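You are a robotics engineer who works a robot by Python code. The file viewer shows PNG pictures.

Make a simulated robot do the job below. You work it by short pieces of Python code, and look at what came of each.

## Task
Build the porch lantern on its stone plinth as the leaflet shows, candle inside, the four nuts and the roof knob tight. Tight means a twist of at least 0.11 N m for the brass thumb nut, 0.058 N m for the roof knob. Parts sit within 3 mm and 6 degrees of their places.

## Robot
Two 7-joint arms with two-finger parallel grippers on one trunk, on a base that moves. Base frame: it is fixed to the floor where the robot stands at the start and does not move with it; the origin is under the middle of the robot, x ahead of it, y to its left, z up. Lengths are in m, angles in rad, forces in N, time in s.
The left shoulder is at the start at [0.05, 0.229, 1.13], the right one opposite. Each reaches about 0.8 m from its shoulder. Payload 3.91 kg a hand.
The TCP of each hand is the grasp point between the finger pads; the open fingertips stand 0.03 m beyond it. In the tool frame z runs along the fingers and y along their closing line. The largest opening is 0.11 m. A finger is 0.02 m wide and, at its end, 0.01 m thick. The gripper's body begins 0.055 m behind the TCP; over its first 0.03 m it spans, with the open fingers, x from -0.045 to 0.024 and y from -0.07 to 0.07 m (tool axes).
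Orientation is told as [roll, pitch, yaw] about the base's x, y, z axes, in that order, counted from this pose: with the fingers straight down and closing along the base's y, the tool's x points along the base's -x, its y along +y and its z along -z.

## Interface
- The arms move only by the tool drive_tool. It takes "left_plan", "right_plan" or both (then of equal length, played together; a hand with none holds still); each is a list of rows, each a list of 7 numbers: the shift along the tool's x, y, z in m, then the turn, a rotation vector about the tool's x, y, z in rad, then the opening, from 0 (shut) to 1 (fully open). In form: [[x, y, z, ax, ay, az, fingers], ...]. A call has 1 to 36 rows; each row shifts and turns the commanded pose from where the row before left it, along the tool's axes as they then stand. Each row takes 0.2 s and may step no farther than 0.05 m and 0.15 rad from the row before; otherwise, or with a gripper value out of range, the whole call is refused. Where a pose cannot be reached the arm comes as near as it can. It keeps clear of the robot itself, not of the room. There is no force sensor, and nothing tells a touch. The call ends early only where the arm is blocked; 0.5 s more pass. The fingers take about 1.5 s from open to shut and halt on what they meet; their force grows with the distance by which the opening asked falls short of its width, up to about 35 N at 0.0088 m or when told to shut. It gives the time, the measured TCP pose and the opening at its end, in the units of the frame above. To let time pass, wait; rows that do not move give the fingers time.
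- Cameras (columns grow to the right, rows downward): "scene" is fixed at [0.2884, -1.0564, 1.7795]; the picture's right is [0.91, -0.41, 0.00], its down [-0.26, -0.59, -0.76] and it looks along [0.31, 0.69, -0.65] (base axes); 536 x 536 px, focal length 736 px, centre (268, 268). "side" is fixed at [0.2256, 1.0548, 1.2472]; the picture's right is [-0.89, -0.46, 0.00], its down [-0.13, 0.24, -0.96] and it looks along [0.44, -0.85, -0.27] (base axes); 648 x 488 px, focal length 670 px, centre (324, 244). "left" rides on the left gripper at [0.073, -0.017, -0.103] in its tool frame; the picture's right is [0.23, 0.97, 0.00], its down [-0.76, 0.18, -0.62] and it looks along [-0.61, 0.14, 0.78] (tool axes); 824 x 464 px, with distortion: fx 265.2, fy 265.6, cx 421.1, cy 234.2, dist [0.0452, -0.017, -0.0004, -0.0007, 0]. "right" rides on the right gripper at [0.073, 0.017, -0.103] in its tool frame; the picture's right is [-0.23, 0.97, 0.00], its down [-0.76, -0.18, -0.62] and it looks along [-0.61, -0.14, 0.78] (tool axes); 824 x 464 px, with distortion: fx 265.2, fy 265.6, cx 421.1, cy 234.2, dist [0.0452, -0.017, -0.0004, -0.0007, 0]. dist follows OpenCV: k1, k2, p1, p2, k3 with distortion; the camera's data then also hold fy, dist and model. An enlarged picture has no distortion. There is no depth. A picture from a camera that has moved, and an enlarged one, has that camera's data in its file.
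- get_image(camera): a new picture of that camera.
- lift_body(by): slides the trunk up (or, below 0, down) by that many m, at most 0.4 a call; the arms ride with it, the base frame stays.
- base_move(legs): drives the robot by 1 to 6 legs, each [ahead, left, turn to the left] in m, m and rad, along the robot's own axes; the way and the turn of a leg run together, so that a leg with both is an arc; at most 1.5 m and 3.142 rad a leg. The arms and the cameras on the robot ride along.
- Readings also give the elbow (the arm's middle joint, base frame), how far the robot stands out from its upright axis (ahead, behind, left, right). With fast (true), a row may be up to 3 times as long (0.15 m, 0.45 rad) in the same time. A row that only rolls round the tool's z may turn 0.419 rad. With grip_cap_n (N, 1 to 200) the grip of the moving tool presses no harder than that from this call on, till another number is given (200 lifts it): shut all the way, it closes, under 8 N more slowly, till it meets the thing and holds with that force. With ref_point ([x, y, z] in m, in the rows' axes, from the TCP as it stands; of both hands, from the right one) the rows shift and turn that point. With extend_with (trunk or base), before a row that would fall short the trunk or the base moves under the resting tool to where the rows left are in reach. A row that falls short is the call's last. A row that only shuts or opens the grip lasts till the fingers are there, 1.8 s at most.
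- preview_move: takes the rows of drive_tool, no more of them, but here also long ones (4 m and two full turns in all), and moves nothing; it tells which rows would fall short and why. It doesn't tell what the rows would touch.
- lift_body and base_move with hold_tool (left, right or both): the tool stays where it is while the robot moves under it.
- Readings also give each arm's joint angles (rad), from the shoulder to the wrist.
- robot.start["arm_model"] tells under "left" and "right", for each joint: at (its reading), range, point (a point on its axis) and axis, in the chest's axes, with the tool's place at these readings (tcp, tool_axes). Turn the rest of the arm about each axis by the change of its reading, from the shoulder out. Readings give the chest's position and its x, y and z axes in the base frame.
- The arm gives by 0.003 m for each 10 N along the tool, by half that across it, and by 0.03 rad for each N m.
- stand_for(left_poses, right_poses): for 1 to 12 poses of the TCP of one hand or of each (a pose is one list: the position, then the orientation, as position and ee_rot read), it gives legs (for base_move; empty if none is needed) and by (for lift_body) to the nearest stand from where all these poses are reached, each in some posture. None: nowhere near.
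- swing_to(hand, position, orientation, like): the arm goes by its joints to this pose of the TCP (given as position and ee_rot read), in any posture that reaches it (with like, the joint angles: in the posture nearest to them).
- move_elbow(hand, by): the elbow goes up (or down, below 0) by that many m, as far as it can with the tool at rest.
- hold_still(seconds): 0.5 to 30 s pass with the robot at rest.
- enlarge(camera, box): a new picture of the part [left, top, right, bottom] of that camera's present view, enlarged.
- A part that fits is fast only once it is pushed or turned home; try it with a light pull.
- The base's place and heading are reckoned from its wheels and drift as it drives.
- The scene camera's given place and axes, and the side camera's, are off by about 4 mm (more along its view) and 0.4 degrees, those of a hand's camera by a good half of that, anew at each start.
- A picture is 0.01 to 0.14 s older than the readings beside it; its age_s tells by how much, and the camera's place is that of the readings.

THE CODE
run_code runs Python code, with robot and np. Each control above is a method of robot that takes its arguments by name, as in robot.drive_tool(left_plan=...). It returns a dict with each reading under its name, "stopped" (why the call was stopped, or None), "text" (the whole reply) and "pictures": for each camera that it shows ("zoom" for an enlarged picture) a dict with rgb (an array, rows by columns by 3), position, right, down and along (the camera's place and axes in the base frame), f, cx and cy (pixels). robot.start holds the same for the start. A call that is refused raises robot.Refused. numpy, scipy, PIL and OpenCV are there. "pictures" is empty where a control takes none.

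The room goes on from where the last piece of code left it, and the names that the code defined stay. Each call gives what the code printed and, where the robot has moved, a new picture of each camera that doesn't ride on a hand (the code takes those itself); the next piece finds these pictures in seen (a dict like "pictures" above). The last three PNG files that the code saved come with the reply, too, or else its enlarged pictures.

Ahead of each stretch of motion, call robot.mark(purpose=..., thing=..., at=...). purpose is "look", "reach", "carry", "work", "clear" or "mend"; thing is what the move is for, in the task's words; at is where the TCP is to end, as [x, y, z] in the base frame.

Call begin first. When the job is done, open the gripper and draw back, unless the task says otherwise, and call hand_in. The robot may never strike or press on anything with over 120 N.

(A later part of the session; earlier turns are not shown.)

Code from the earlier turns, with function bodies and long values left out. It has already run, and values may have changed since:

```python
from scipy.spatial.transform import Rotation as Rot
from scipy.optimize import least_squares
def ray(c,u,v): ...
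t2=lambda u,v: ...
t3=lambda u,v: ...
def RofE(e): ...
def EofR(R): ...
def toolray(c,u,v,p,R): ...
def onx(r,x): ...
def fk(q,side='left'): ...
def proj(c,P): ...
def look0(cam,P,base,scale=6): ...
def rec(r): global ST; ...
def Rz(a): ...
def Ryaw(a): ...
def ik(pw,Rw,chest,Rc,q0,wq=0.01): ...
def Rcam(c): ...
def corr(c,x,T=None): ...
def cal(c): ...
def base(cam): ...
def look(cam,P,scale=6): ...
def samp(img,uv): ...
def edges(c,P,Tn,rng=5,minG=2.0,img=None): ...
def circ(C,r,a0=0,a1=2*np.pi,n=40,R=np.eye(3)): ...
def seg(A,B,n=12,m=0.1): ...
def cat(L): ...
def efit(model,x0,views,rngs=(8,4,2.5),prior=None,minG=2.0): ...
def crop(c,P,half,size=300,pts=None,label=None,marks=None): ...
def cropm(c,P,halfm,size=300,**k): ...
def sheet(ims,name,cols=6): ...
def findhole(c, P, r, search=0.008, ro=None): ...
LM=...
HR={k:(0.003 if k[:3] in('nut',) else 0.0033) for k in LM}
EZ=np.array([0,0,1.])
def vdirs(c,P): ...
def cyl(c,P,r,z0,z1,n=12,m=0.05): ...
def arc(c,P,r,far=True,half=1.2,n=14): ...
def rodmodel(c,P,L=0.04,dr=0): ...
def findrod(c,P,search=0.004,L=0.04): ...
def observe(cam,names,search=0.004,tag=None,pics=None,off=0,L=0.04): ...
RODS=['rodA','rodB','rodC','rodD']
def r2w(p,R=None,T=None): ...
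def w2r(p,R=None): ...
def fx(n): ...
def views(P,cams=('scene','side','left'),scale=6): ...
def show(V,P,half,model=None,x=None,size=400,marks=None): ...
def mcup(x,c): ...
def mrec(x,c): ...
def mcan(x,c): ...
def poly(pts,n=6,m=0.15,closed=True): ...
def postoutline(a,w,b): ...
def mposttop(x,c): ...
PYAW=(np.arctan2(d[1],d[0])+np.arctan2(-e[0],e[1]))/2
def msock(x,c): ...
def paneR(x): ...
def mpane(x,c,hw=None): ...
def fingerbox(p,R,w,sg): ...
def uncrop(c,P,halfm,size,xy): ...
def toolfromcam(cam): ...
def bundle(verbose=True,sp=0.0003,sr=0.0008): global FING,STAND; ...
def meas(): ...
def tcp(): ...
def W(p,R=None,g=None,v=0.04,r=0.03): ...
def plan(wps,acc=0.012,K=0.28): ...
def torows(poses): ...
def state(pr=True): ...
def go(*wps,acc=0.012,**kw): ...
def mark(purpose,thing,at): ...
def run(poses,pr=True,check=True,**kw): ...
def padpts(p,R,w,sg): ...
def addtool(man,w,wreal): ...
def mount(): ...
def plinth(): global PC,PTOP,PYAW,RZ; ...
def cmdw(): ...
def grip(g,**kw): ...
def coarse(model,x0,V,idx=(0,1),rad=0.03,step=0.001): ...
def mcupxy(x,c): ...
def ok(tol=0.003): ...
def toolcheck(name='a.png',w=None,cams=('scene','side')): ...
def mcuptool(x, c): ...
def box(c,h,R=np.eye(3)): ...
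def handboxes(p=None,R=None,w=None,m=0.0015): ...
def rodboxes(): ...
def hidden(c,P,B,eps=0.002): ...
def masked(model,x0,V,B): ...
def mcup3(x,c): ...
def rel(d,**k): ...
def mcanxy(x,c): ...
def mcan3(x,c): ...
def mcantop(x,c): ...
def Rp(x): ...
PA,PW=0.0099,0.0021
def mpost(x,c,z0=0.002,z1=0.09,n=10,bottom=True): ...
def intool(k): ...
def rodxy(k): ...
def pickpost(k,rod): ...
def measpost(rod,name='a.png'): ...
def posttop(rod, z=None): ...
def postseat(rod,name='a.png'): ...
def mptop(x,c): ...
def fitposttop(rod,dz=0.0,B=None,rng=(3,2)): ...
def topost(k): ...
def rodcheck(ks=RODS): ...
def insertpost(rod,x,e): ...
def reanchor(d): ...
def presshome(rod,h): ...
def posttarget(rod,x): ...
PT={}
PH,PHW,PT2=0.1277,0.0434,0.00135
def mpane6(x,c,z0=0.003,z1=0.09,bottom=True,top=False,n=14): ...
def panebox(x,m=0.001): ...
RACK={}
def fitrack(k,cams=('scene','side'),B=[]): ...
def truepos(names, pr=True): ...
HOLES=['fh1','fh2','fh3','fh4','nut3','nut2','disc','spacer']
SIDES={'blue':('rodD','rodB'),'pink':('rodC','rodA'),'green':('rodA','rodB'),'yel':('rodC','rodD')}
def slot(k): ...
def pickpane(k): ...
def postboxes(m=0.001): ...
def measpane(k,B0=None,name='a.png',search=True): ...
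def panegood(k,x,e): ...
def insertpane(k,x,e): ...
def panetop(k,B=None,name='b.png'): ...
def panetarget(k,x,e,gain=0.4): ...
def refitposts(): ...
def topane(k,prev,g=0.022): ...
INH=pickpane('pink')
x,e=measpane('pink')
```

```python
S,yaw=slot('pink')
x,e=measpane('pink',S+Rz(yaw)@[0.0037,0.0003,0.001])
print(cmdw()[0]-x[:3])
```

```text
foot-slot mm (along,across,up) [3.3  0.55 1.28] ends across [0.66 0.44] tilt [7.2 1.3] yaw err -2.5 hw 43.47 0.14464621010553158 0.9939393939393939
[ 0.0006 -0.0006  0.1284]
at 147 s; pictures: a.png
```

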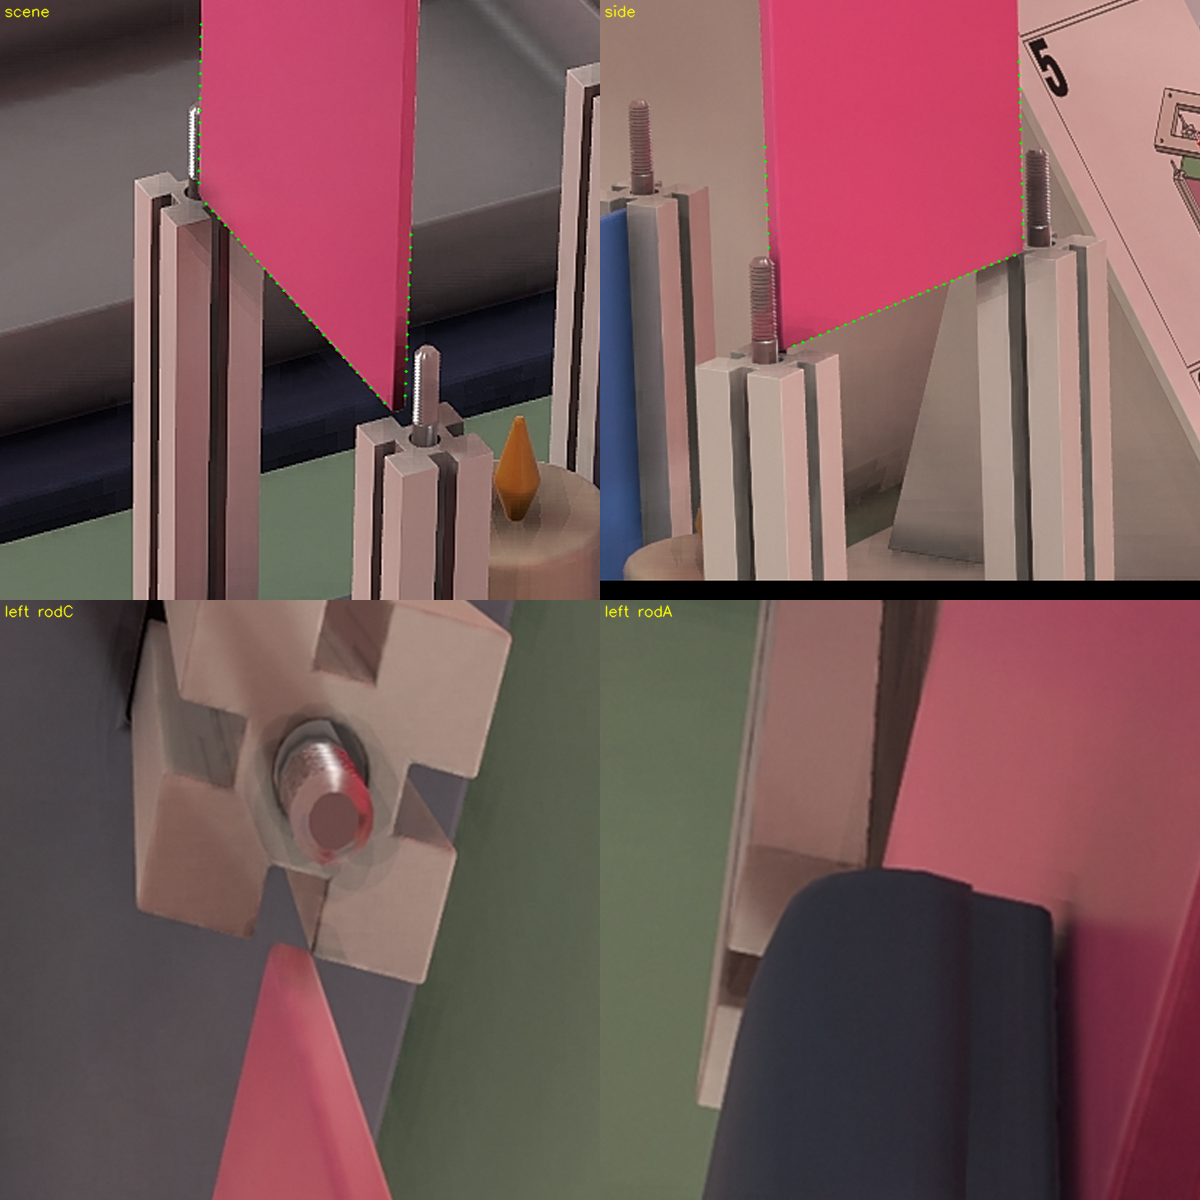

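```python
h=insertpane('pink',x,e)
```

```text
t 148.4 tcp [0.8691 0.1186 1.067 ] rpy [0.0037 0.0044 1.592 ] | off cmd mm [-0.12  1.3  -1.3 ] mrad [-0.9  3.6  2.5] rd [ 0.3 -1.   0.4] grip 0.0023 q [ 1.42  1.87 -1.39  1.67 -1.52  1.61 -0.94] chest z 1.2313
foot-slot mm (along,across,up) [0.73 0.44 0.5 ] ends across [0.51 0.37] tilt [4.7 2.9] yaw err -1.6 hw 43.47 0.14303779236754646 0.9937106918238994
t 148.8 tcp [0.8693 0.1172 1.0686] rpy [0.0039 0.0058 1.5926] | off cmd mm [-0.11  0.23  0.3 ] mrad [-2.3  3.8  3.1] rd [0.3 1.4 0.2] grip 0.0023 q [ 1.43  1.87 -1.39  1.67 -1.52  1.61 -0.94] chest z 1.2313
foot-slot mm (along,across,up) [0.32 0.58 1.01] ends across [0.34 0.82] tilt [-0.9  5.6] yaw err 5.6 hw 43.48 0.13136656195656013 0.9937106918238994
t 149.6 tcp [0.8698 0.1187 1.068 ] rpy [-0.004   0.0082  1.5841] | off cmd mm [ 0.51  1.8  -0.31] mrad [-4.5 -1.4 -2. ] rd [-0.9 -3.4 -0.4] grip 0.0023 q [ 1.43  1.88 -1.39  1.68 -1.52  1.6  -0.95] chest z 1.2313
foot-slot mm (along,across,up) [-1.04 -0.07  1.01] ends across [ 0.06 -0.19] tilt [-4.2 -2.5] yaw err -3.0 hw 43.48 0.14290413775445174 1.0
t 149.9 tcp [0.8692 0.1189 1.0686] rpy [-0.0035  0.0077  1.5839] | off cmd mm [-0.09  1.63  0.34] mrad [-4.  -0.9 -2.2] rd [ 0.6 -0.7 -1. ] grip 0.0023 q [ 1.43  1.88 -1.39  1.68 -1.52  1.6  -0.95] chest z 1.2313
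foot-slot mm (along,across,up) [-0.48 -0.49  0.96] ends across [-0.36 -0.62] tilt [-4.7 -2.3] yaw err -3.1 hw 43.47 0.1260907689745006 0.9936708860759493
Traceback (most recent call last):
  File "code53", line 2, in <module>
    h=insertpane('pink',x,e)
  File "code50", line 14, in insertpane
    else: raise RuntimeError('not aligned')
          ^^^^^^^^^^^^^^^^^^^^^^^^^^^^^^^^^
RuntimeError: not aligned
at 150 s; pictures: scene, side, a.png
```

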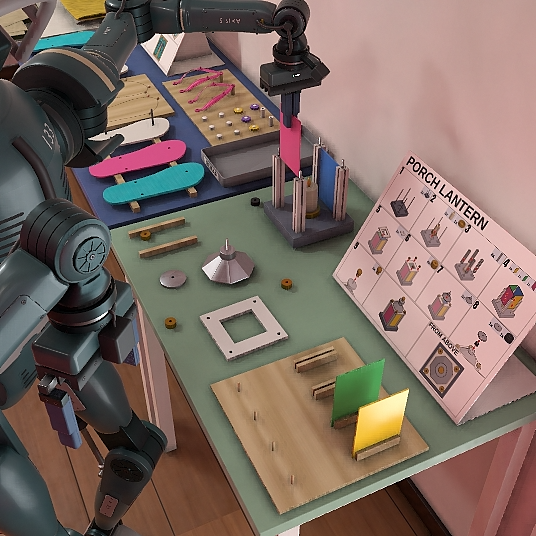

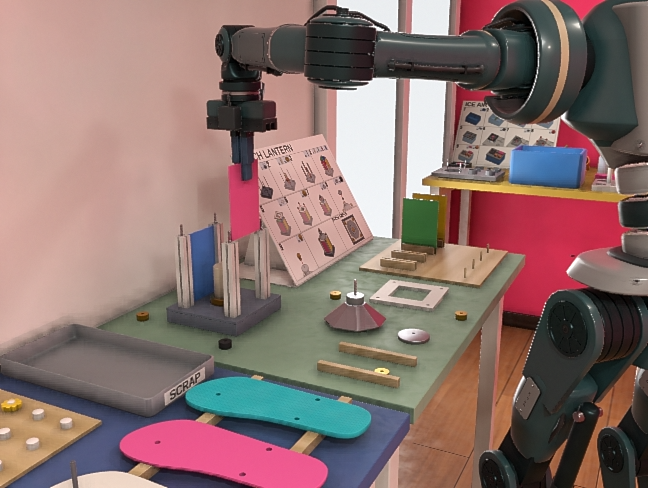

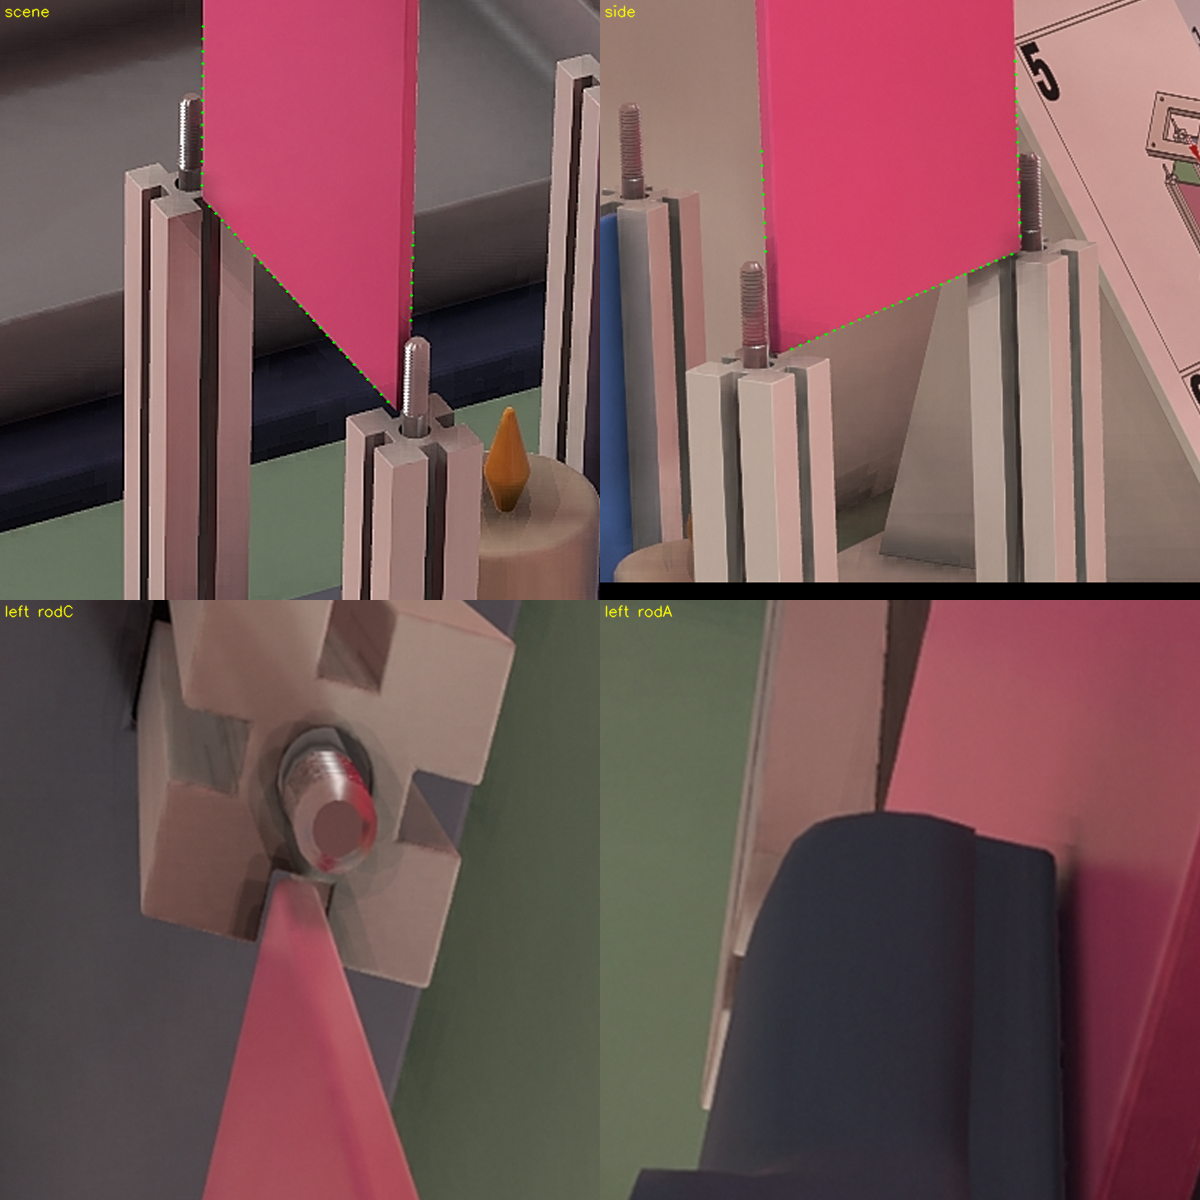

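```python
def panegood(k,x,e):
    dy=x[5]-slot(k)[1];return abs(e[0])<0.0012 and abs(e[1])+abs(dy)*0.043<0.0008
def panetarget(k,x,e,gain=0.45):
    p,R=cmdw();S,yaw=slot(k);t=np.where(abs(x[3:5])>0.008,x[3:5]*0.5,0);dy=yaw-x[5]
    Rn=Rot.from_rotvec([-t[0],-t[1],dy*0.5 if abs(dy)>0.007 else 0]).as_matrix()
    d=-e[:2].copy();d=np.array([v*max(gain,1-0.0005/max(abs(v),1e-9)) for v in d]);foot=x[:3]
    return foot+Rz(yaw)@np.r_[d,0]+Rn@(p-foot),Rn@R
x,e=measpane('pink',S+EZ*0.001)
h=insertpane('pink',x,e)
```

```text
foot-slot mm (along,across,up) [-0.48 -0.49  0.96] ends across [-0.36 -0.63] tilt [-4.6 -2.3] yaw err -3.1 hw 43.47 0.12176908005873094 0.9873417721518988
t 150.8 tcp [0.8697 0.1183 1.0627] rpy [-0.0022  0.0073  1.5838] | off cmd mm [ 0.61  0.81 -0.65] mrad [-3.7  0.4 -2.3] rd [-0.3 -1.1  0.9] grip 0.0023 q [ 1.42  1.87 -1.4   1.68 -1.52  1.58 -0.95] chest z 1.2313
foot-slot mm (along,across,up) [-0.52 -0.77 -3.67] ends across [-0.64 -0.9 ] tilt [-4.2 -1.4] yaw err -3.0 hw 43.5 0.15764050749047887 0.993006993006993
t 153.6 tcp [0.8686 0.1186 0.9375] rpy [-0.0045  0.0034  1.5834] | off cmd mm [-0.54  1.15  1.2 ] mrad [ 0.2 -1.8 -2.7] rd [ 1.8 -1.9 -0. ] grip 0.0023 q [ 1.31  1.8  -1.71  1.62 -1.53  1.17 -0.95] chest z 1.2315
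pink foot above plinth mm 0.35 0.08796971715498952 0.9666666666666667
at 154 s; pictures: scene, side, a.png, b.png
```

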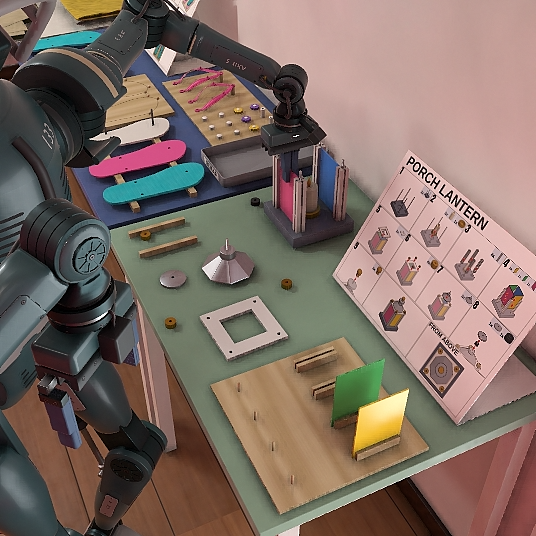

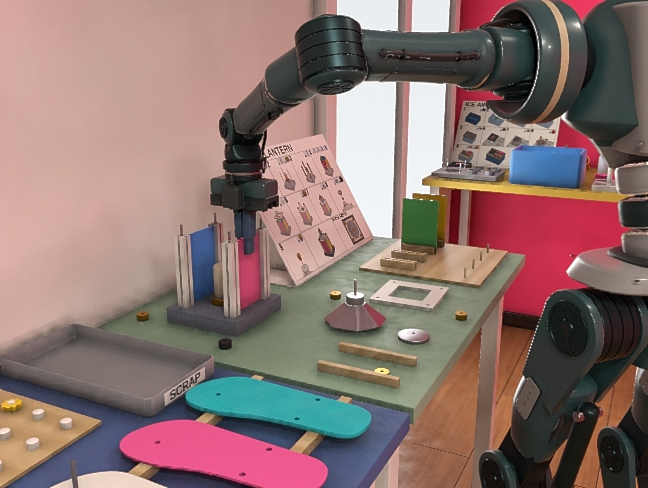

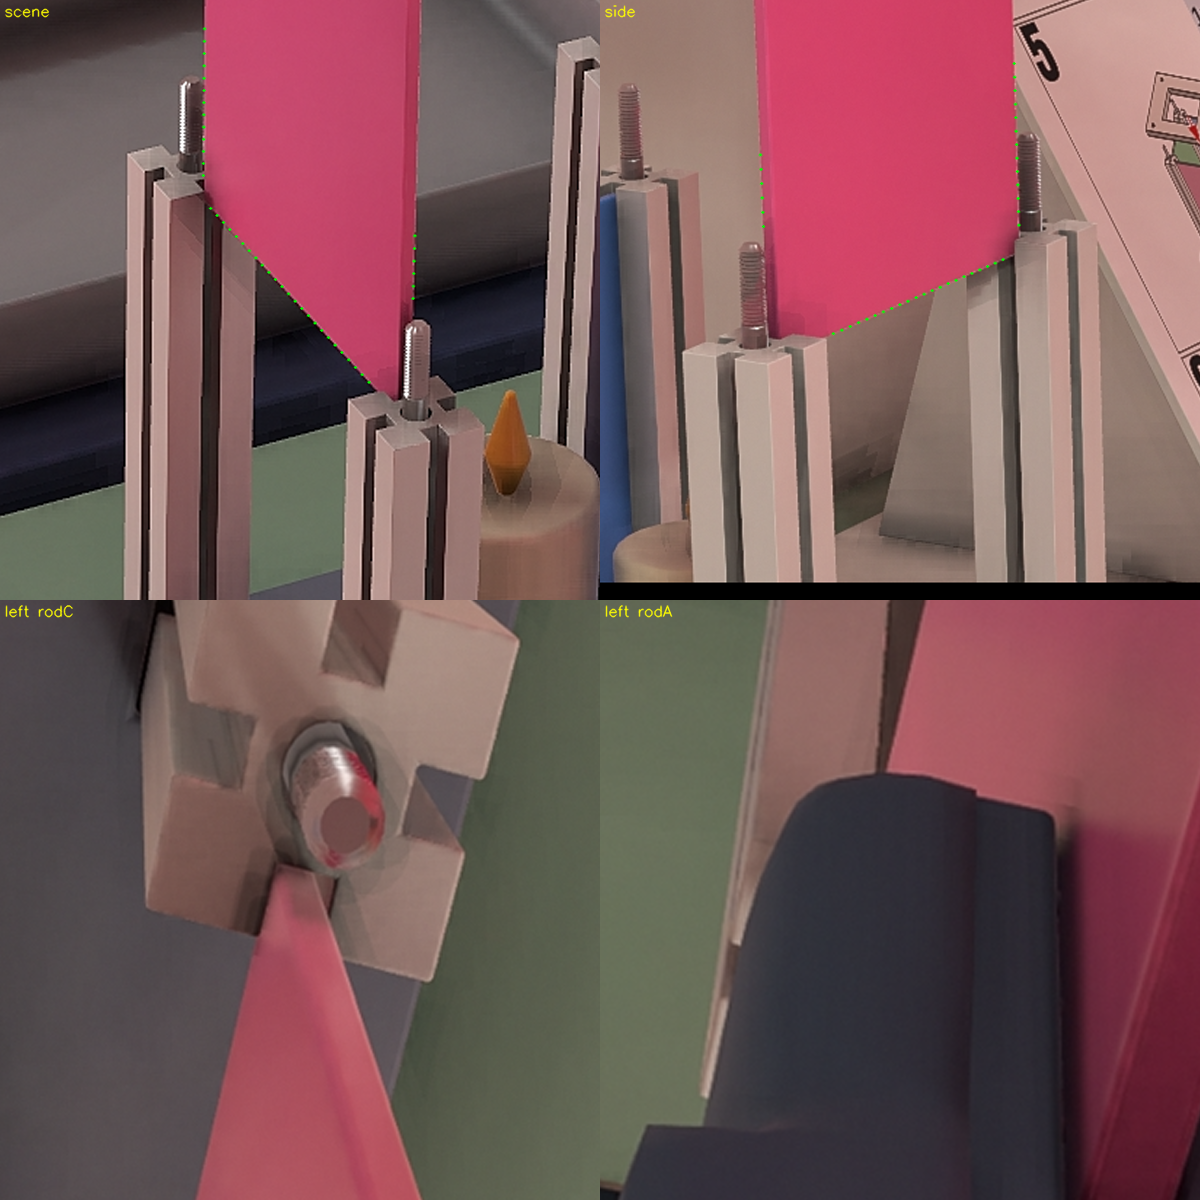

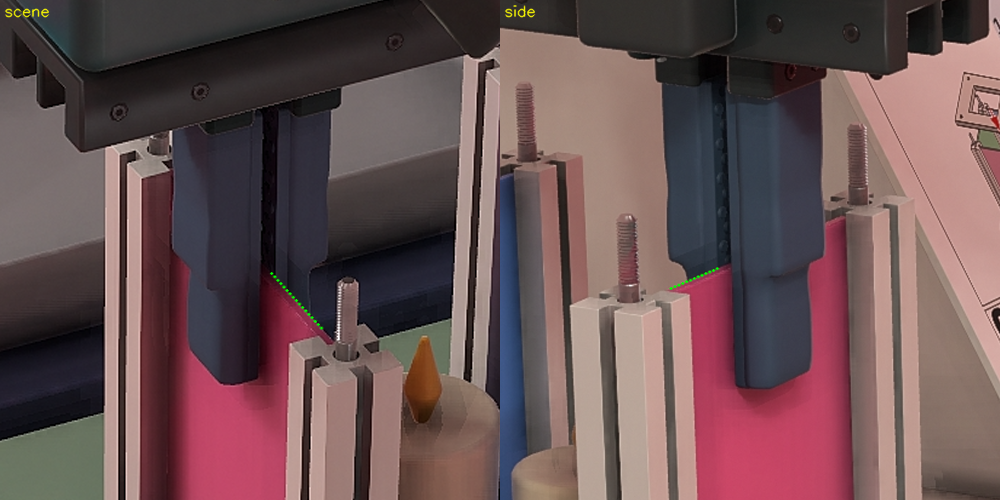

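```python
def bestpos():
    return 0.5*cmdw()[0]+0.25*tcp()[0]+0.25*r2w(ST['left_position'])
def pickpane(k):
    x=RACK[k];P=np.array([x[0],x[1]-x[3]*0.009,0.788+PH+0.002]);pt=bestpos();d0=(tcp()[0]-pt)
    V=views(x[:3]+EZ*0.1,('left',),scale=2);m=masked(lambda y,c:mpane6(np.r_[x[:3]+[y[0],y[1],d0[2]],x[3:]],c,0.03,0.125,False,True),[0,0],V,handboxes())
    y,med,fr=efit(m,d0[:2],V,rngs=(12,6,3,2),prior=[.003,.003]);print('pane seen off by',((y-d0[:2])*1000).round(2),med,fr);assert np.linalg.norm(y-d0[:2])<0.004 and fr>0.5
    pt[:2]-=(y-d0[:2]);d=P-pt;d[:2]*=0.7;go(rel(d,v=0.02));ok(0.006)
    grip(0.0,grip_cap_n=25);assert 0.0003<ST['left_grip_width']<0.005
    pt=bestpos();pg=cmdw()[0];inh=pt-np.r_[x[:2],0.788];print('tool from pane foot',inh)
    S,yaw=slot(k);T=S+Rz(yaw)@[inh[0],0,0]+EZ*(inh[2]+0.004);T[:2]-=(pt-pg)[:2]
    mark('carry',k+' pane',T-EZ*0.134)
    go(W(pg+EZ*0.09,v=0.03,r=0.05),W([0.8,-0.08,T[2]+0.05],0.0205+(yaw-0.0205)*0.5,r=0.1),W(T+EZ*0.042,yaw,r=0.018),W(T,v=0.012))
    return inh
def measpane(k,B0=None,name='a.png',search=True):
    p,R=cmdw();S,yaw=slot(k)
    if B0 is None: B0=bestpos()-Rz(yaw)@[INH[0],0,0]-EZ*INH[2]
    x0=np.r_[B0,0,0,yaw,0.0435];B=handboxes(p,R,m=0.003)+rodboxes()+postboxes()
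    Vb=views(B0+EZ*0.015,('scene','side'));V=views(B0+EZ*0.08,('scene','side'),scale=5)
    def mm(x,c): return mpane6(x,c,z0=0.045,z1=0.122,bottom=False) if any(c is v for v in V) else mpane6(x,c,z1=0.04)
    m=masked(mm,x0,V+Vb,B)
    if search: x0=coarse(lambda x,c:mpane6(x,c,z0=0.022,z1=0.1,bottom=False),x0,V,rad=0.004,step=0.0004);x0=coarse(m,x0,Vb,idx=(0,2),rad=0.0025,step=0.0005) if False else x0
    m=masked(mm,x0,V+Vb,B)
    x,med,fr=efit(m,x0,V+Vb,rngs=(7,4,2.5,2),prior=[1,1,1,.02,.02,.02,.0002])
    e=Rz(yaw).T@(x[:3]-S);dy=x[5]-yaw
    print('foot-slot mm (along,across,up)',(e*1000).round(2),'ends across',np.round([(e[1]-dy*0.043)*1000,(e[1]+dy*0.043)*1000],2),'tilt',(x[3:5]*1000).round(1),'yaw err',round(dy*1000,1),'hw',round(x[6]*1000,2),med,fr)
    ims=show(Vb,B0,0.06,m,x,550)
    r=SIDES[k][0];Q=PT[r][:3]*0.85+S*0.15;dd=(tcp()[0]-p)*0.5;z=look('left',Q+dd)
    if z is not None: ims.append(cropm(cal(z),Q+dd,0.02,550,label='left '+r))
    sheet(ims,name,3)
    return x,e
del RACK['pink']
topane('green','pink pane')
refitposts();panetop('pink',B=[])
INH=pickpane('green')
x,e=measpane('green')
```

```text
t 154.4 tcp [0.8701 0.1186 0.9364] rpy [-0.0035  0.0023  1.5842] | off cmd mm [0.99 1.1  0.1 ] mrad [ 1.3 -0.8 -1.9] rd [ 1.  -1.   0.1] grip 0.0222 q [ 1.31  1.8  -1.72  1.62 -1.53  1.17 -0.95] chest z 1.2314
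t 159.7 tcp [ 0.7358 -0.4108  0.9519] rpy [0.0013 0.0039 0.016 ] | off cmd mm [-2.47  0.66  0.17] mrad [ 1.2  3.9 -4.5] rd [ 0.6  1.  -0.7] grip 0.0344 q [ 1.37  0.44 -1.52  1.24 -1.73  1.48 -1.53] chest z 1.2311
rodA top above plinth 129.89 xy [ 0.15 -0.2 ] yaw 19.7 0.25679500394161303 0.9344262295081968
rodB top above plinth 129.92 xy [-0.01 -0.13] yaw -13.7 0.26728692999666653 0.8979591836734694
rodC top above plinth 129.85 xy [ 0.03 -0.35] yaw -7.0 0.24443432250435113 0.92
rodD top above plinth 129.83 xy [-0.01 -0.09] yaw 24.8 0.19244737608109208 0.9428571428571428
pink foot above plinth mm 0.4 0.17052468128526607 0.9444444444444444
pane seen off by [-0.23 -0.84] 0.1118190001817782 1.0
t 160.8 tcp [ 0.7375 -0.4129  0.9157] rpy [-0.0026  0.0054  0.0156] | off cmd mm [-1.36 -0.53 -2.09] mrad [-2.7  5.4 -4.9] rd [1.  0.6 1.1] grip 0.0344 q [ 1.31  0.42 -1.54  1.18 -1.76  1.41 -1.56] chest z 1.2311
t 162.4 tcp [ 0.7378 -0.4127  0.9158] rpy [-0.0027  0.005   0.016 ] | off cmd mm [-1.02 -0.33 -1.96] mrad [-2.8  4.9 -4.5] rd [1.  0.5 1.1] grip 0.0023 q [ 1.31  0.42 -1.54  1.18 -1.76  1.41 -1.56] chest z 1.2311
tool from pane foot [ 0.0003 -0.0013  0.1291]
t 167.5 tcp [0.9197 0.1685 1.071 ] rpy [-0.0008  0.0045  0.0157] | off cmd mm [ 0.77  0.62 -0.86] mrad [-0.8  4.5 -2. ] rd [-0.3 -0.8 -0.6] grip 0.0024 q [ 1.52  1.78 -1.44  1.35 -1.58  1.66 -2.75] chest z 1.2308
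foot-slot mm (along,across,up) [0.78 0.02 4.26] ends across [ 0.11 -0.08] tilt [-1.  -0.2] yaw err -2.3 hw 43.48 0.09689960055851449 0.9942857142857143
at 168 s; pictures: scene, side, b.png, a.png
```

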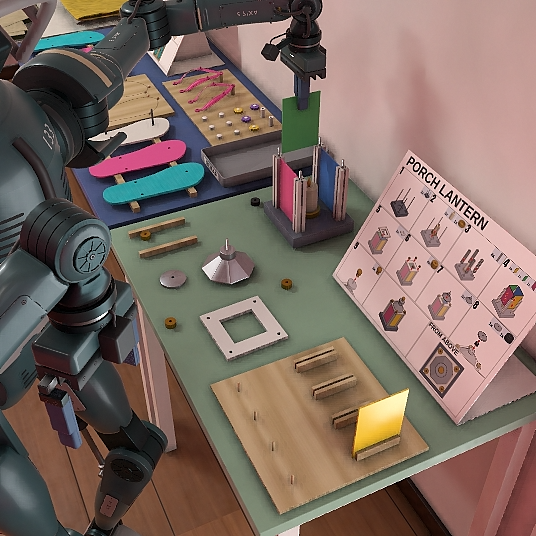

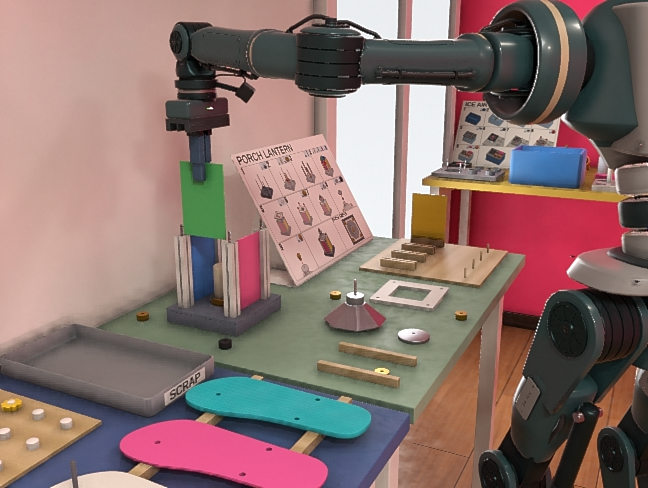

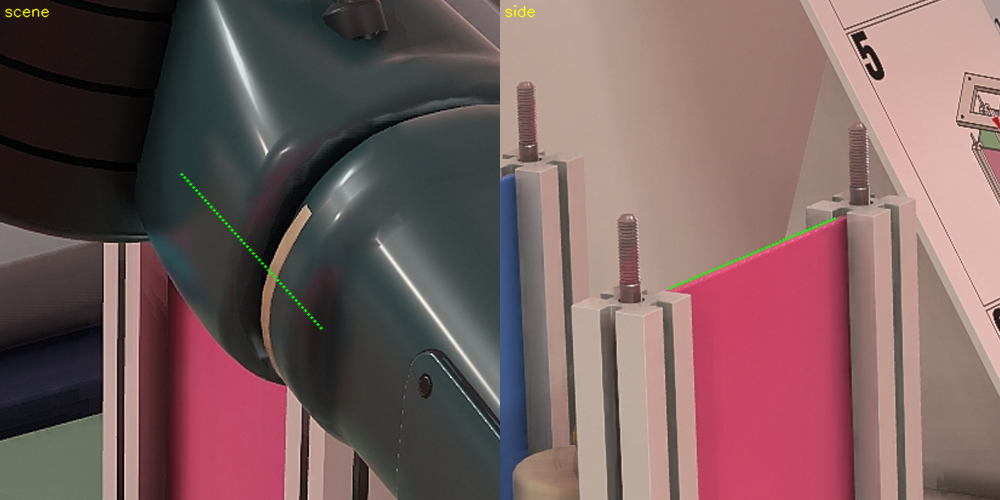

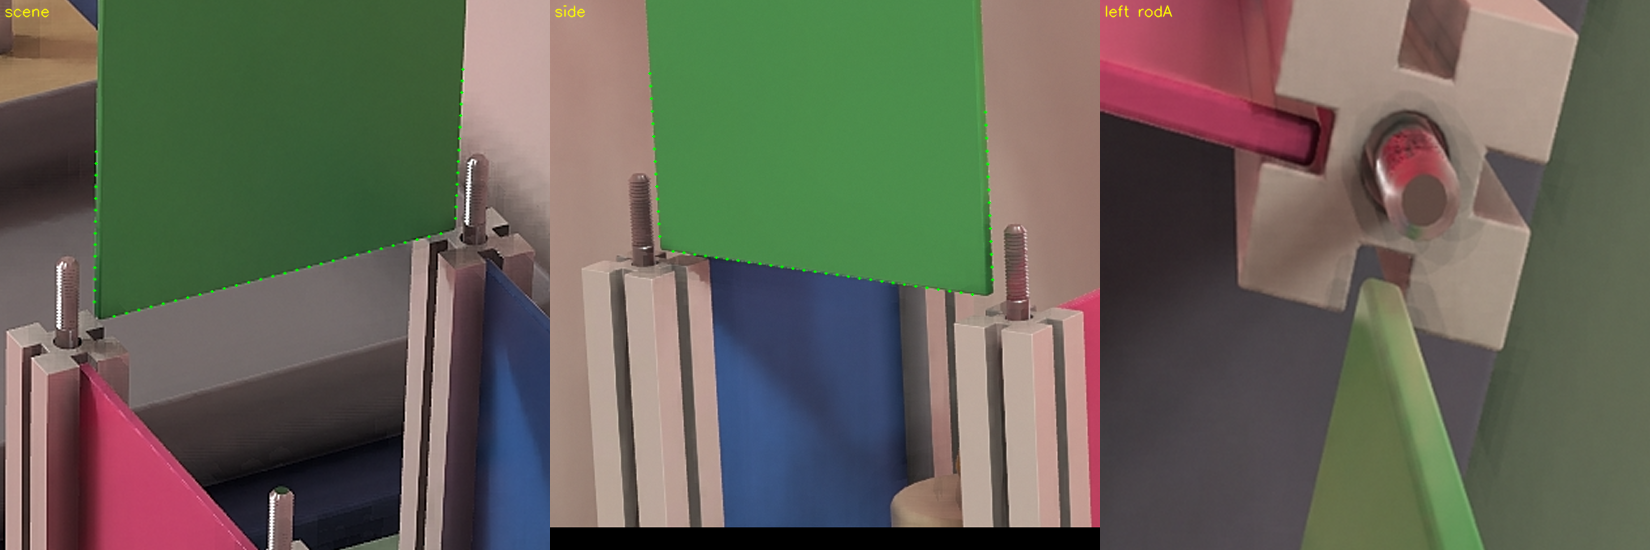

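```python
def insertpane(k,x,e):
    S,yaw=slot(k)
    for it in range(3):
        if panegood(k,x,e): break
        top,Rn=panetarget(k,x,e);dz=max((e[2]-0.001)*0.6,0);go(W(top-EZ*dz,Rn,v=0.003),acc=0.003);x,e=measpane(k,S+EZ*(e[2]-dz))
    if not panegood(k,x,e): raise RuntimeError('not aligned')
    top,Rn=panetarget(k,x,e,0.35)
    go(W(top-EZ*(e[2]+0.004),Rn,v=0.003),acc=0.003)
    x,e=measpane(k,S-EZ*0.003,search=False)
    if e[2]>-0.0018: raise RuntimeError('not in the slots')
    p=cmdw()[0];D=x[2]-PTOP+0.0008
    go(W(p-EZ*(D-0.008),v=0.016,r=0.003),W(p-EZ*D,v=0.004),acc=0.006)
    return panetop(k)
h=insertpane('green',x,e);assert abs(h)<0.0015
del RACK['green']
topane('yel','green pane')
refitposts();panetop('green',B=[])
INH=pickpane('yel')
x,e=measpane('yel')
```

```text
t 168.6 tcp [0.9199 0.1666 1.0623] rpy [-0.0013  0.0026  0.015 ] | off cmd mm [ 1.31 -1.28 -1.27] mrad [-1.3  2.6 -2.7] rd [-0.4  1.5  0.2] grip 0.0024 q [ 1.51  1.79 -1.45  1.36 -1.57  1.63 -2.75] chest z 1.2308
foot-slot mm (along,across,up) [ 0.45  0.28 -4.08] ends across [0.38 0.17] tilt [-0.7 -0.3] yaw err -2.4 hw 43.48 0.11174020449080099 1.0
t 171.2 tcp [0.9201 0.169  0.9376] rpy [-0.0016  0.0043  0.0168] | off cmd mm [1.46 1.09 0.62] mrad [-1.7  4.3 -0.9] rd [-0.9 -0.3 -0.2] grip 0.0024 q [ 1.39  1.72 -1.78  1.3  -1.43  1.22 -2.78] chest z 1.2292
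green foot above plinth mm -0.14 0.6938267178021593 0.9
t 172.0 tcp [0.9199 0.1681 0.9362] rpy [-0.0022  0.005   0.0163] | off cmd mm [ 1.28  0.19 -0.84] mrad [-2.3  5.  -1.4] rd [-1.1  0.9 -0.4] grip 0.0224 q [ 1.39  1.72 -1.78  1.3  -1.43  1.21 -2.78] chest z 1.2292
t 177.2 tcp [ 0.7398 -0.4799  0.9519] rpy [0.0038 0.0018 0.0177] | off cmd mm [-0.1  -1.04  0.17] mrad [ 3.8  1.9 -2.8] rd [ 1.2  0.5 -0.7] grip 0.0342 q [ 1.43  0.16 -1.61  0.79 -1.62  1.44 -1.69] chest z 1.2269
rodA top above plinth 129.82 xy [ 0.26 -0.03] yaw 21.1 0.3582763035499955 0.8444444444444444
rodB top above plinth 129.89 xy [0.16 0.16] yaw -29.9 0.19267919235547096 0.9431818181818182
rodC top above plinth 129.88 xy [-0.07 -0.25] yaw -12.2 0.34727822200771774 0.859504132231405
rodD top above plinth 129.84 xy [-0.02 -0.1 ] yaw 23.9 0.20126698444429675 0.9293478260869565
green foot above plinth mm 0.07 0.308509704068492 0.8
pane seen off by [-4.85 -3.38] 0.3904389905341843 0.9534883720930233
Traceback (most recent call last):
  File "code56", line 19, in <module>
    INH=pickpane('yel')
  File "code55", line 7, in pickpane
    y,med,fr=efit(m,d0[:2],V,rngs=(12,6,3,2),prior=[.003,.003]);print('pane seen off by',((y-d0[:2])*1000).round(2),med,fr);assert np.linalg.norm(y-d0[:2])<0.004 and fr>0.5
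                                                                                                                                   ^^^^^^^^^^^^^^^^^^^^^^^^^^^^^^^^^^^^^^^^^
AssertionError
at 177 s; pictures: scene, side, a.png, b.png
```

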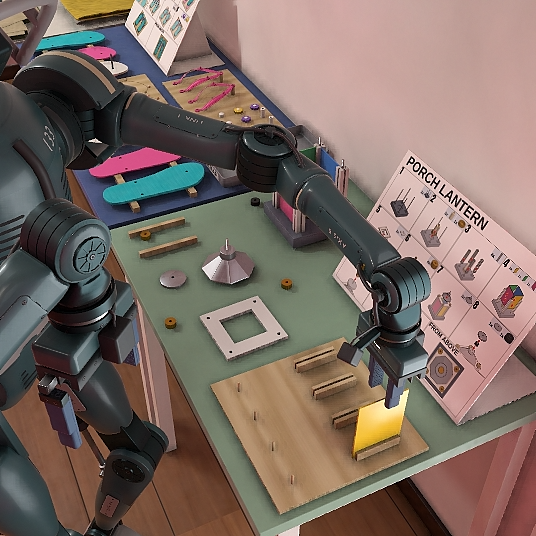

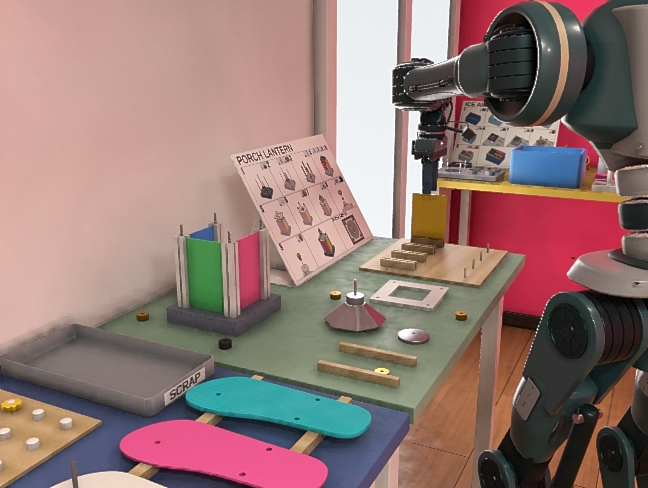

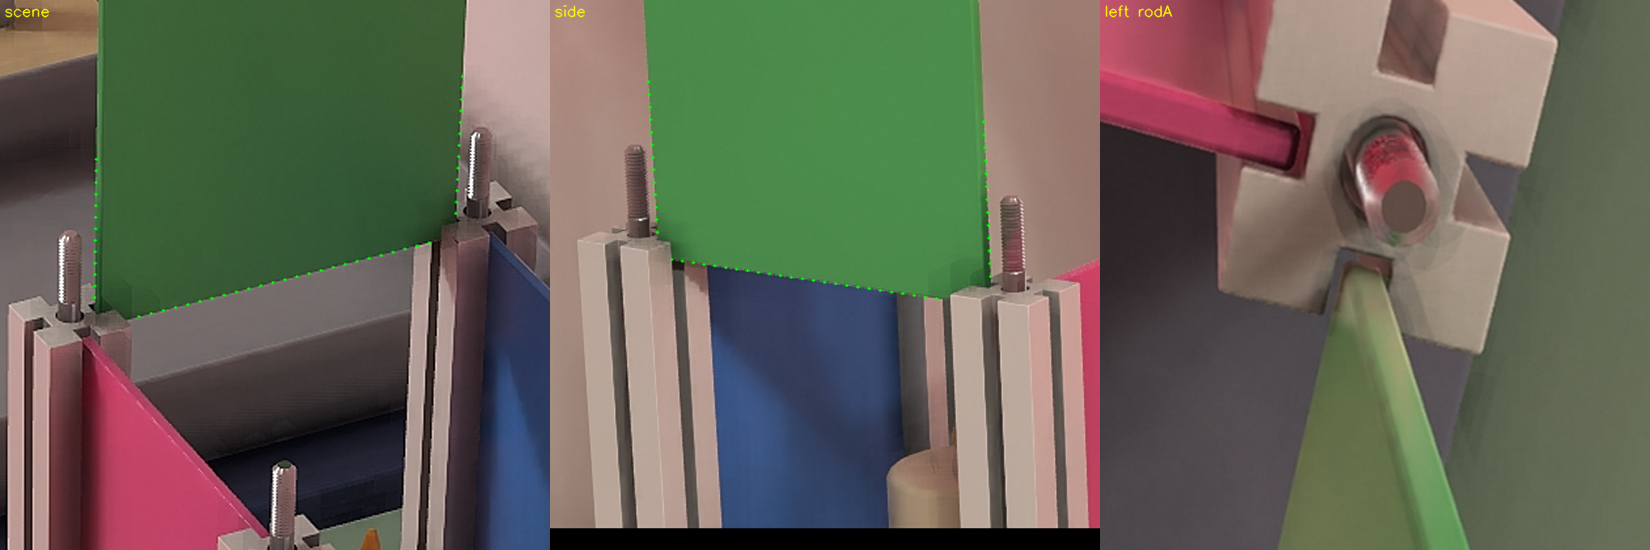

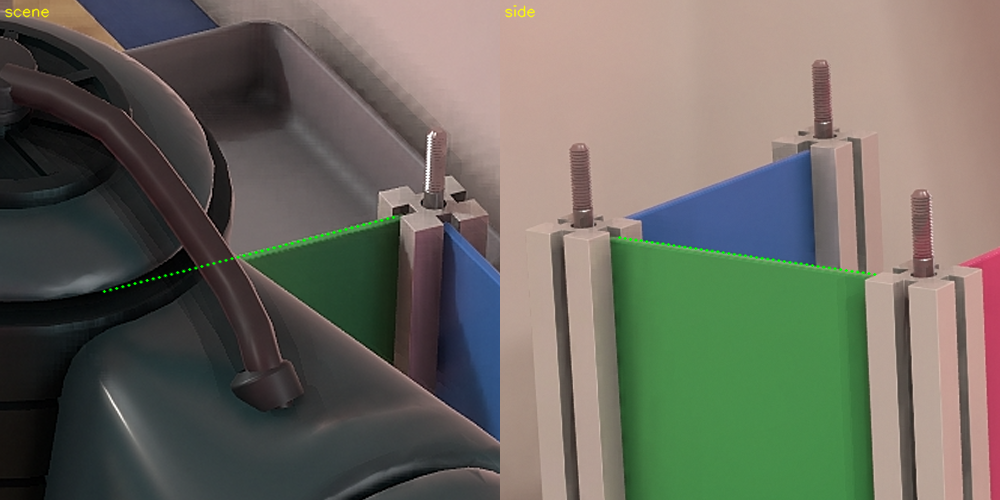

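```python
x=RACK['yel'].copy();ims=fitrack('yel',B=handboxes(*cmdw(),m=0.003));print(RACK['yel']-x)
x=RACK['yel'];V=views(x[:3]+EZ*0.1,('left',),scale=2);d0=tcp()[0]-bestpos()
m=masked(lambda y,c:mpane6(np.r_[x[:3]+[y[0],y[1],d0[2]],x[3:]],c,0.03,0.125,False,True),[0,0],V,handboxes())
sheet(ims,'a.png');sheet(show(V,x[:3]+EZ*0.11,0.06,m,d0[:2],800),'b.png')
```

```text
yel [ 0.7397 -0.479   0.0269  0.0435] 0.20108766613660273 0.9021739130434783
[-0.0002 -0.0004  0.     -0.0025  0.      0.    ]
at 177 s; pictures: a.png, b.png
```

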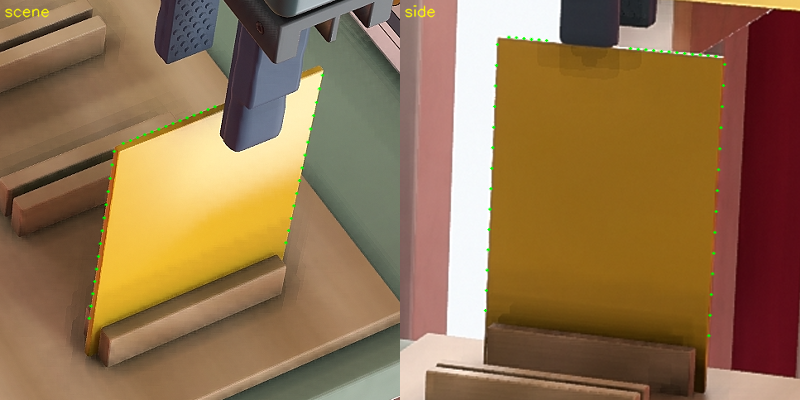

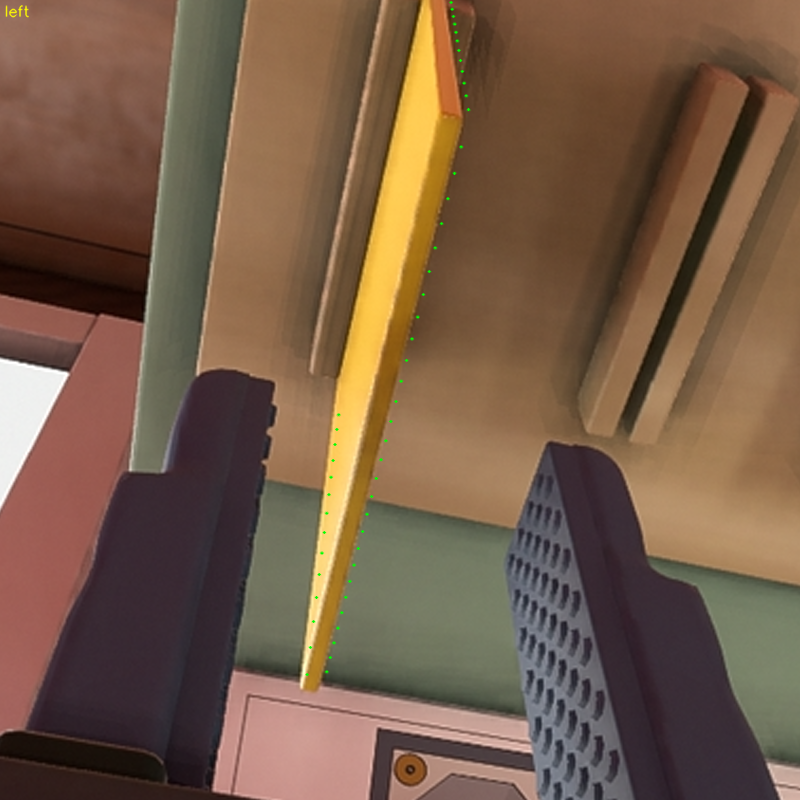

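```python
def pickpane(k):
    x=RACK[k];P=np.array([x[0],x[1]-x[3]*0.009,0.788+PH+0.002]);pt=bestpos();d0=(tcp()[0]-pt)
    V=views(x[:3]+EZ*0.1,('left',),scale=2);m=masked(lambda y,c:mpane6(np.r_[x[:3]+[y[0],y[1],d0[2]],x[3:]],c,0.03,0.125,False,True),[0,0],V,handboxes())
    y,med,fr=efit(m,d0[:2]+[0.0005,-0.0009],V,rngs=(4,2),prior=[.001,.003]);print('pane seen off by',((y-d0[:2])*1000).round(2),med,fr);assert np.linalg.norm(y-d0[:2])<0.003 and fr>0.5
    pt[:2]-=(y-d0[:2]);d=P-pt;d[:2]*=0.7;go(rel(d,v=0.02));ok(0.006)
    grip(0.0,grip_cap_n=25);assert 0.0003<ST['left_grip_width']<0.005
    pt=bestpos();pg=cmdw()[0];inh=pt-np.r_[x[:2],0.788];print('tool from pane foot',inh)
    S,yaw=slot(k);T=S+Rz(yaw)@[inh[0],0,0]+EZ*(inh[2]+0.004);T[:2]-=(pt-pg)[:2]
    mark('carry',k+' pane',T-EZ*0.134)
    go(W(pg+EZ*0.09,v=0.03,r=0.05),W([0.8,-0.12,T[2]+0.05],0.0205+(yaw-0.0205)*0.5,r=0.1),W(T+EZ*0.042,yaw,r=0.018),W(T,v=0.012))
    return inh
INH=pickpane('yel')
refitposts()
x,e=measpane('yel')
```

```text
pane seen off by [ 0.78 -0.64] 0.20417370352496905 1.0
t 178.3 tcp [ 0.7397 -0.479   0.9182] rpy [0.0045 0.0035 0.0177] | off cmd mm [-0.39  0.34  0.38] mrad [ 4.4  3.5 -2.9] rd [ 0.1 -1.1  0.2] grip 0.0342 q [ 1.38  0.13 -1.62  0.72 -1.64  1.38 -1.72] chest z 1.227
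t 179.9 tcp [ 0.7397 -0.4792  0.9181] rpy [0.0035 0.003  0.0177] | off cmd mm [-0.45  0.15  0.3 ] mrad [ 3.5  3.1 -2.8] rd [ 0.1 -1.1  0.3] grip 0.0021 q [ 1.38  0.13 -1.62  0.72 -1.64  1.38 -1.72] chest z 1.2269
tool from pane foot [ 0.0002 -0.0005  0.13  ]
t 184.8 tcp [0.9216 0.0656 1.0732] rpy [0.0022 0.0022 0.0166] | off cmd mm [ 1.26 -2.32  0.37] mrad [ 2.2  2.2 -1.4] rd [-0.6  2.2  0.5] grip 0.0022 q [ 1.54  1.64 -1.44  1.47 -1.58  1.67 -2.49] chest z 1.2325
rodA top above plinth 129.9 xy [0.17 0.16] yaw 33.0 0.16952038666673266 0.9510869565217391
rodB top above plinth 129.85 xy [0.22 0.05] yaw -32.8 0.21787349216683236 0.9425287356321839
rodC top above plinth 129.84 xy [ 0.04 -0.32] yaw -4.1 0.1950630297767226 0.9411764705882353
rodD top above plinth 129.89 xy [-0.01 -0.17] yaw 20.3 0.2036383712109744 0.9337016574585635
foot-slot mm (along,across,up) [-0.16  0.34  4.84] ends across [0.39 0.28] tilt [2.7 0.5] yaw err -1.3 hw 43.5 0.12392570001647282 0.9714285714285714
at 185 s; pictures: scene, side, a.png
```

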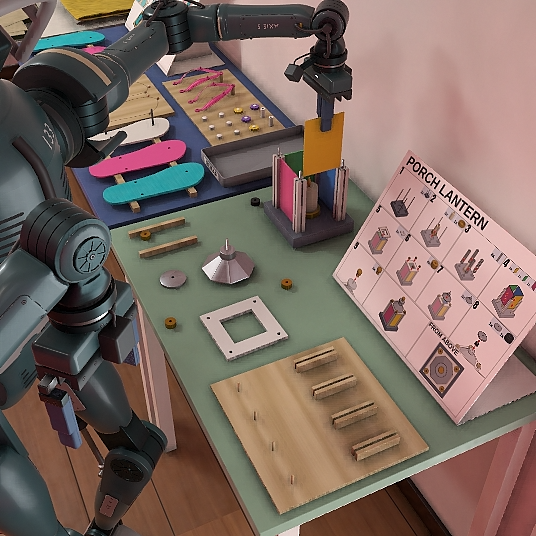

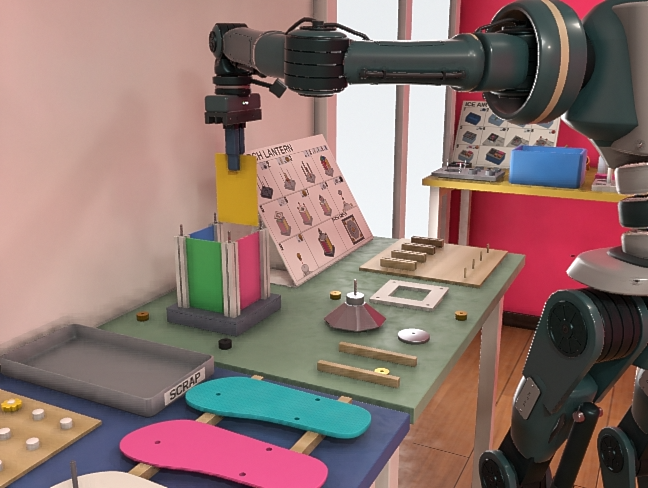

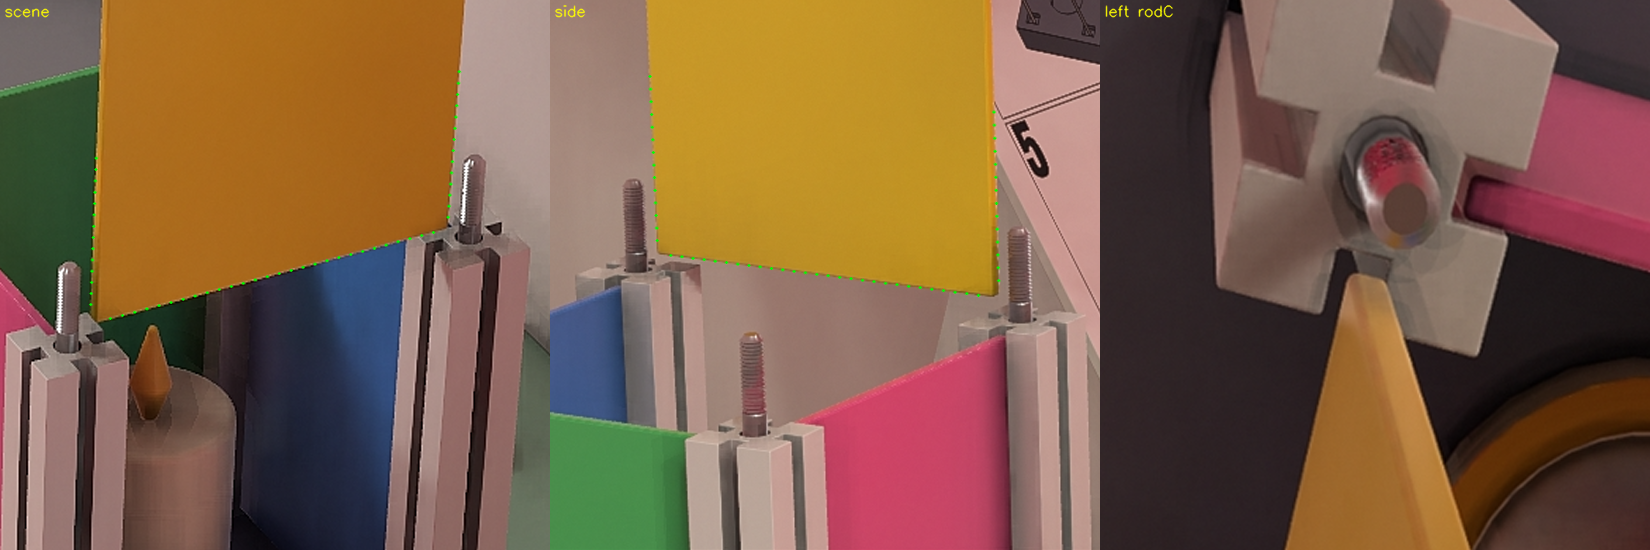

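```python
h=insertpane('yel',x,e);assert abs(h)<0.0015
FH=np.array([[-1,1,0],[1,1,0],[1,-1,0],[-1,-1,0]])*0.04995
def mframe(x,c,holes=True):
    R=Rp(x);a,b=(x[6],x[7]) if len(x)>6 else (FA,FB);o=R.T@(c['position']-x[:3]);sq=np.array([[1,1,0],[-1,1,0],[-1,-1,0],[1,-1,0]])
    L=[poly(sq*a@R.T+x[:3],14,0.05),poly(sq*b@R.T+x[:3],10,0.08)]+[circ(x[:3]+R@h,0.00325,n=16,R=R) for h in FH]
    for k in range(4):
        Q=Rz(k*np.pi/2)
        if o@Q[:,0]>a+0.02: L.append(seg(x[:3]+R@Q@[a,-a,-0.008],x[:3]+R@Q@[a,a,-0.008],10,0.05))
    return cat(L)
Fc=sum(LM['fh%d'%i] for i in(1,2,3,4))/4;d=LM['fh2']-LM['fh1']+LM['fh3']-LM['fh4']
x0=np.r_[Fc,0,0,np.arctan2(d[1],d[0]),0.0628,0.0325];V=views(Fc,('scene','side'),scale=4.5)
FRM,med,fr=efit(mframe,x0,V,rngs=(5,3,2));print(FRM,med,fr);FA,FB=FRM[6:]
sheet(show(V,Fc,0.095,mframe,FRM,700),'c.png')
```

```text
t 186.0 tcp [0.9214 0.0659 1.0643] rpy [0.0019 0.0033 0.0181] | off cmd mm [ 0.96 -1.91  0.32] mrad [1.9 3.4 0.2] rd [-0.4  1.4  0.2] grip 0.0022 q [ 1.52  1.64 -1.45  1.47 -1.58  1.64 -2.49] chest z 1.2325
foot-slot mm (along,across,up) [ 0.42  0.8  -4.24] ends across [0.84 0.76] tilt [ 1.4 -0.4] yaw err -0.9 hw 43.49 0.11778074651023035 0.9939024390243902
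t 188.7 tcp [0.9204 0.0671 0.9403] rpy [0.0023 0.0028 0.018 ] | off cmd mm [-0.06 -0.67  2.79] mrad [2.2 2.9 0. ] rd [-0.7  0.3 -1.3] grip 0.0022 q [ 1.3   1.58 -1.63  1.41 -1.51  1.24 -2.5 ] chest z 1.2326
yel foot above plinth mm 0.47 1.6827313631413765 0.40816326530612246
[ 0.6544 -0.1343  0.7879  0.0001 -0.0002  0.0601  0.0627  0.0347] 0.12086674371900435 0.9722222222222222
at 189 s; pictures: scene, side, a.png, b.png, c.png
```

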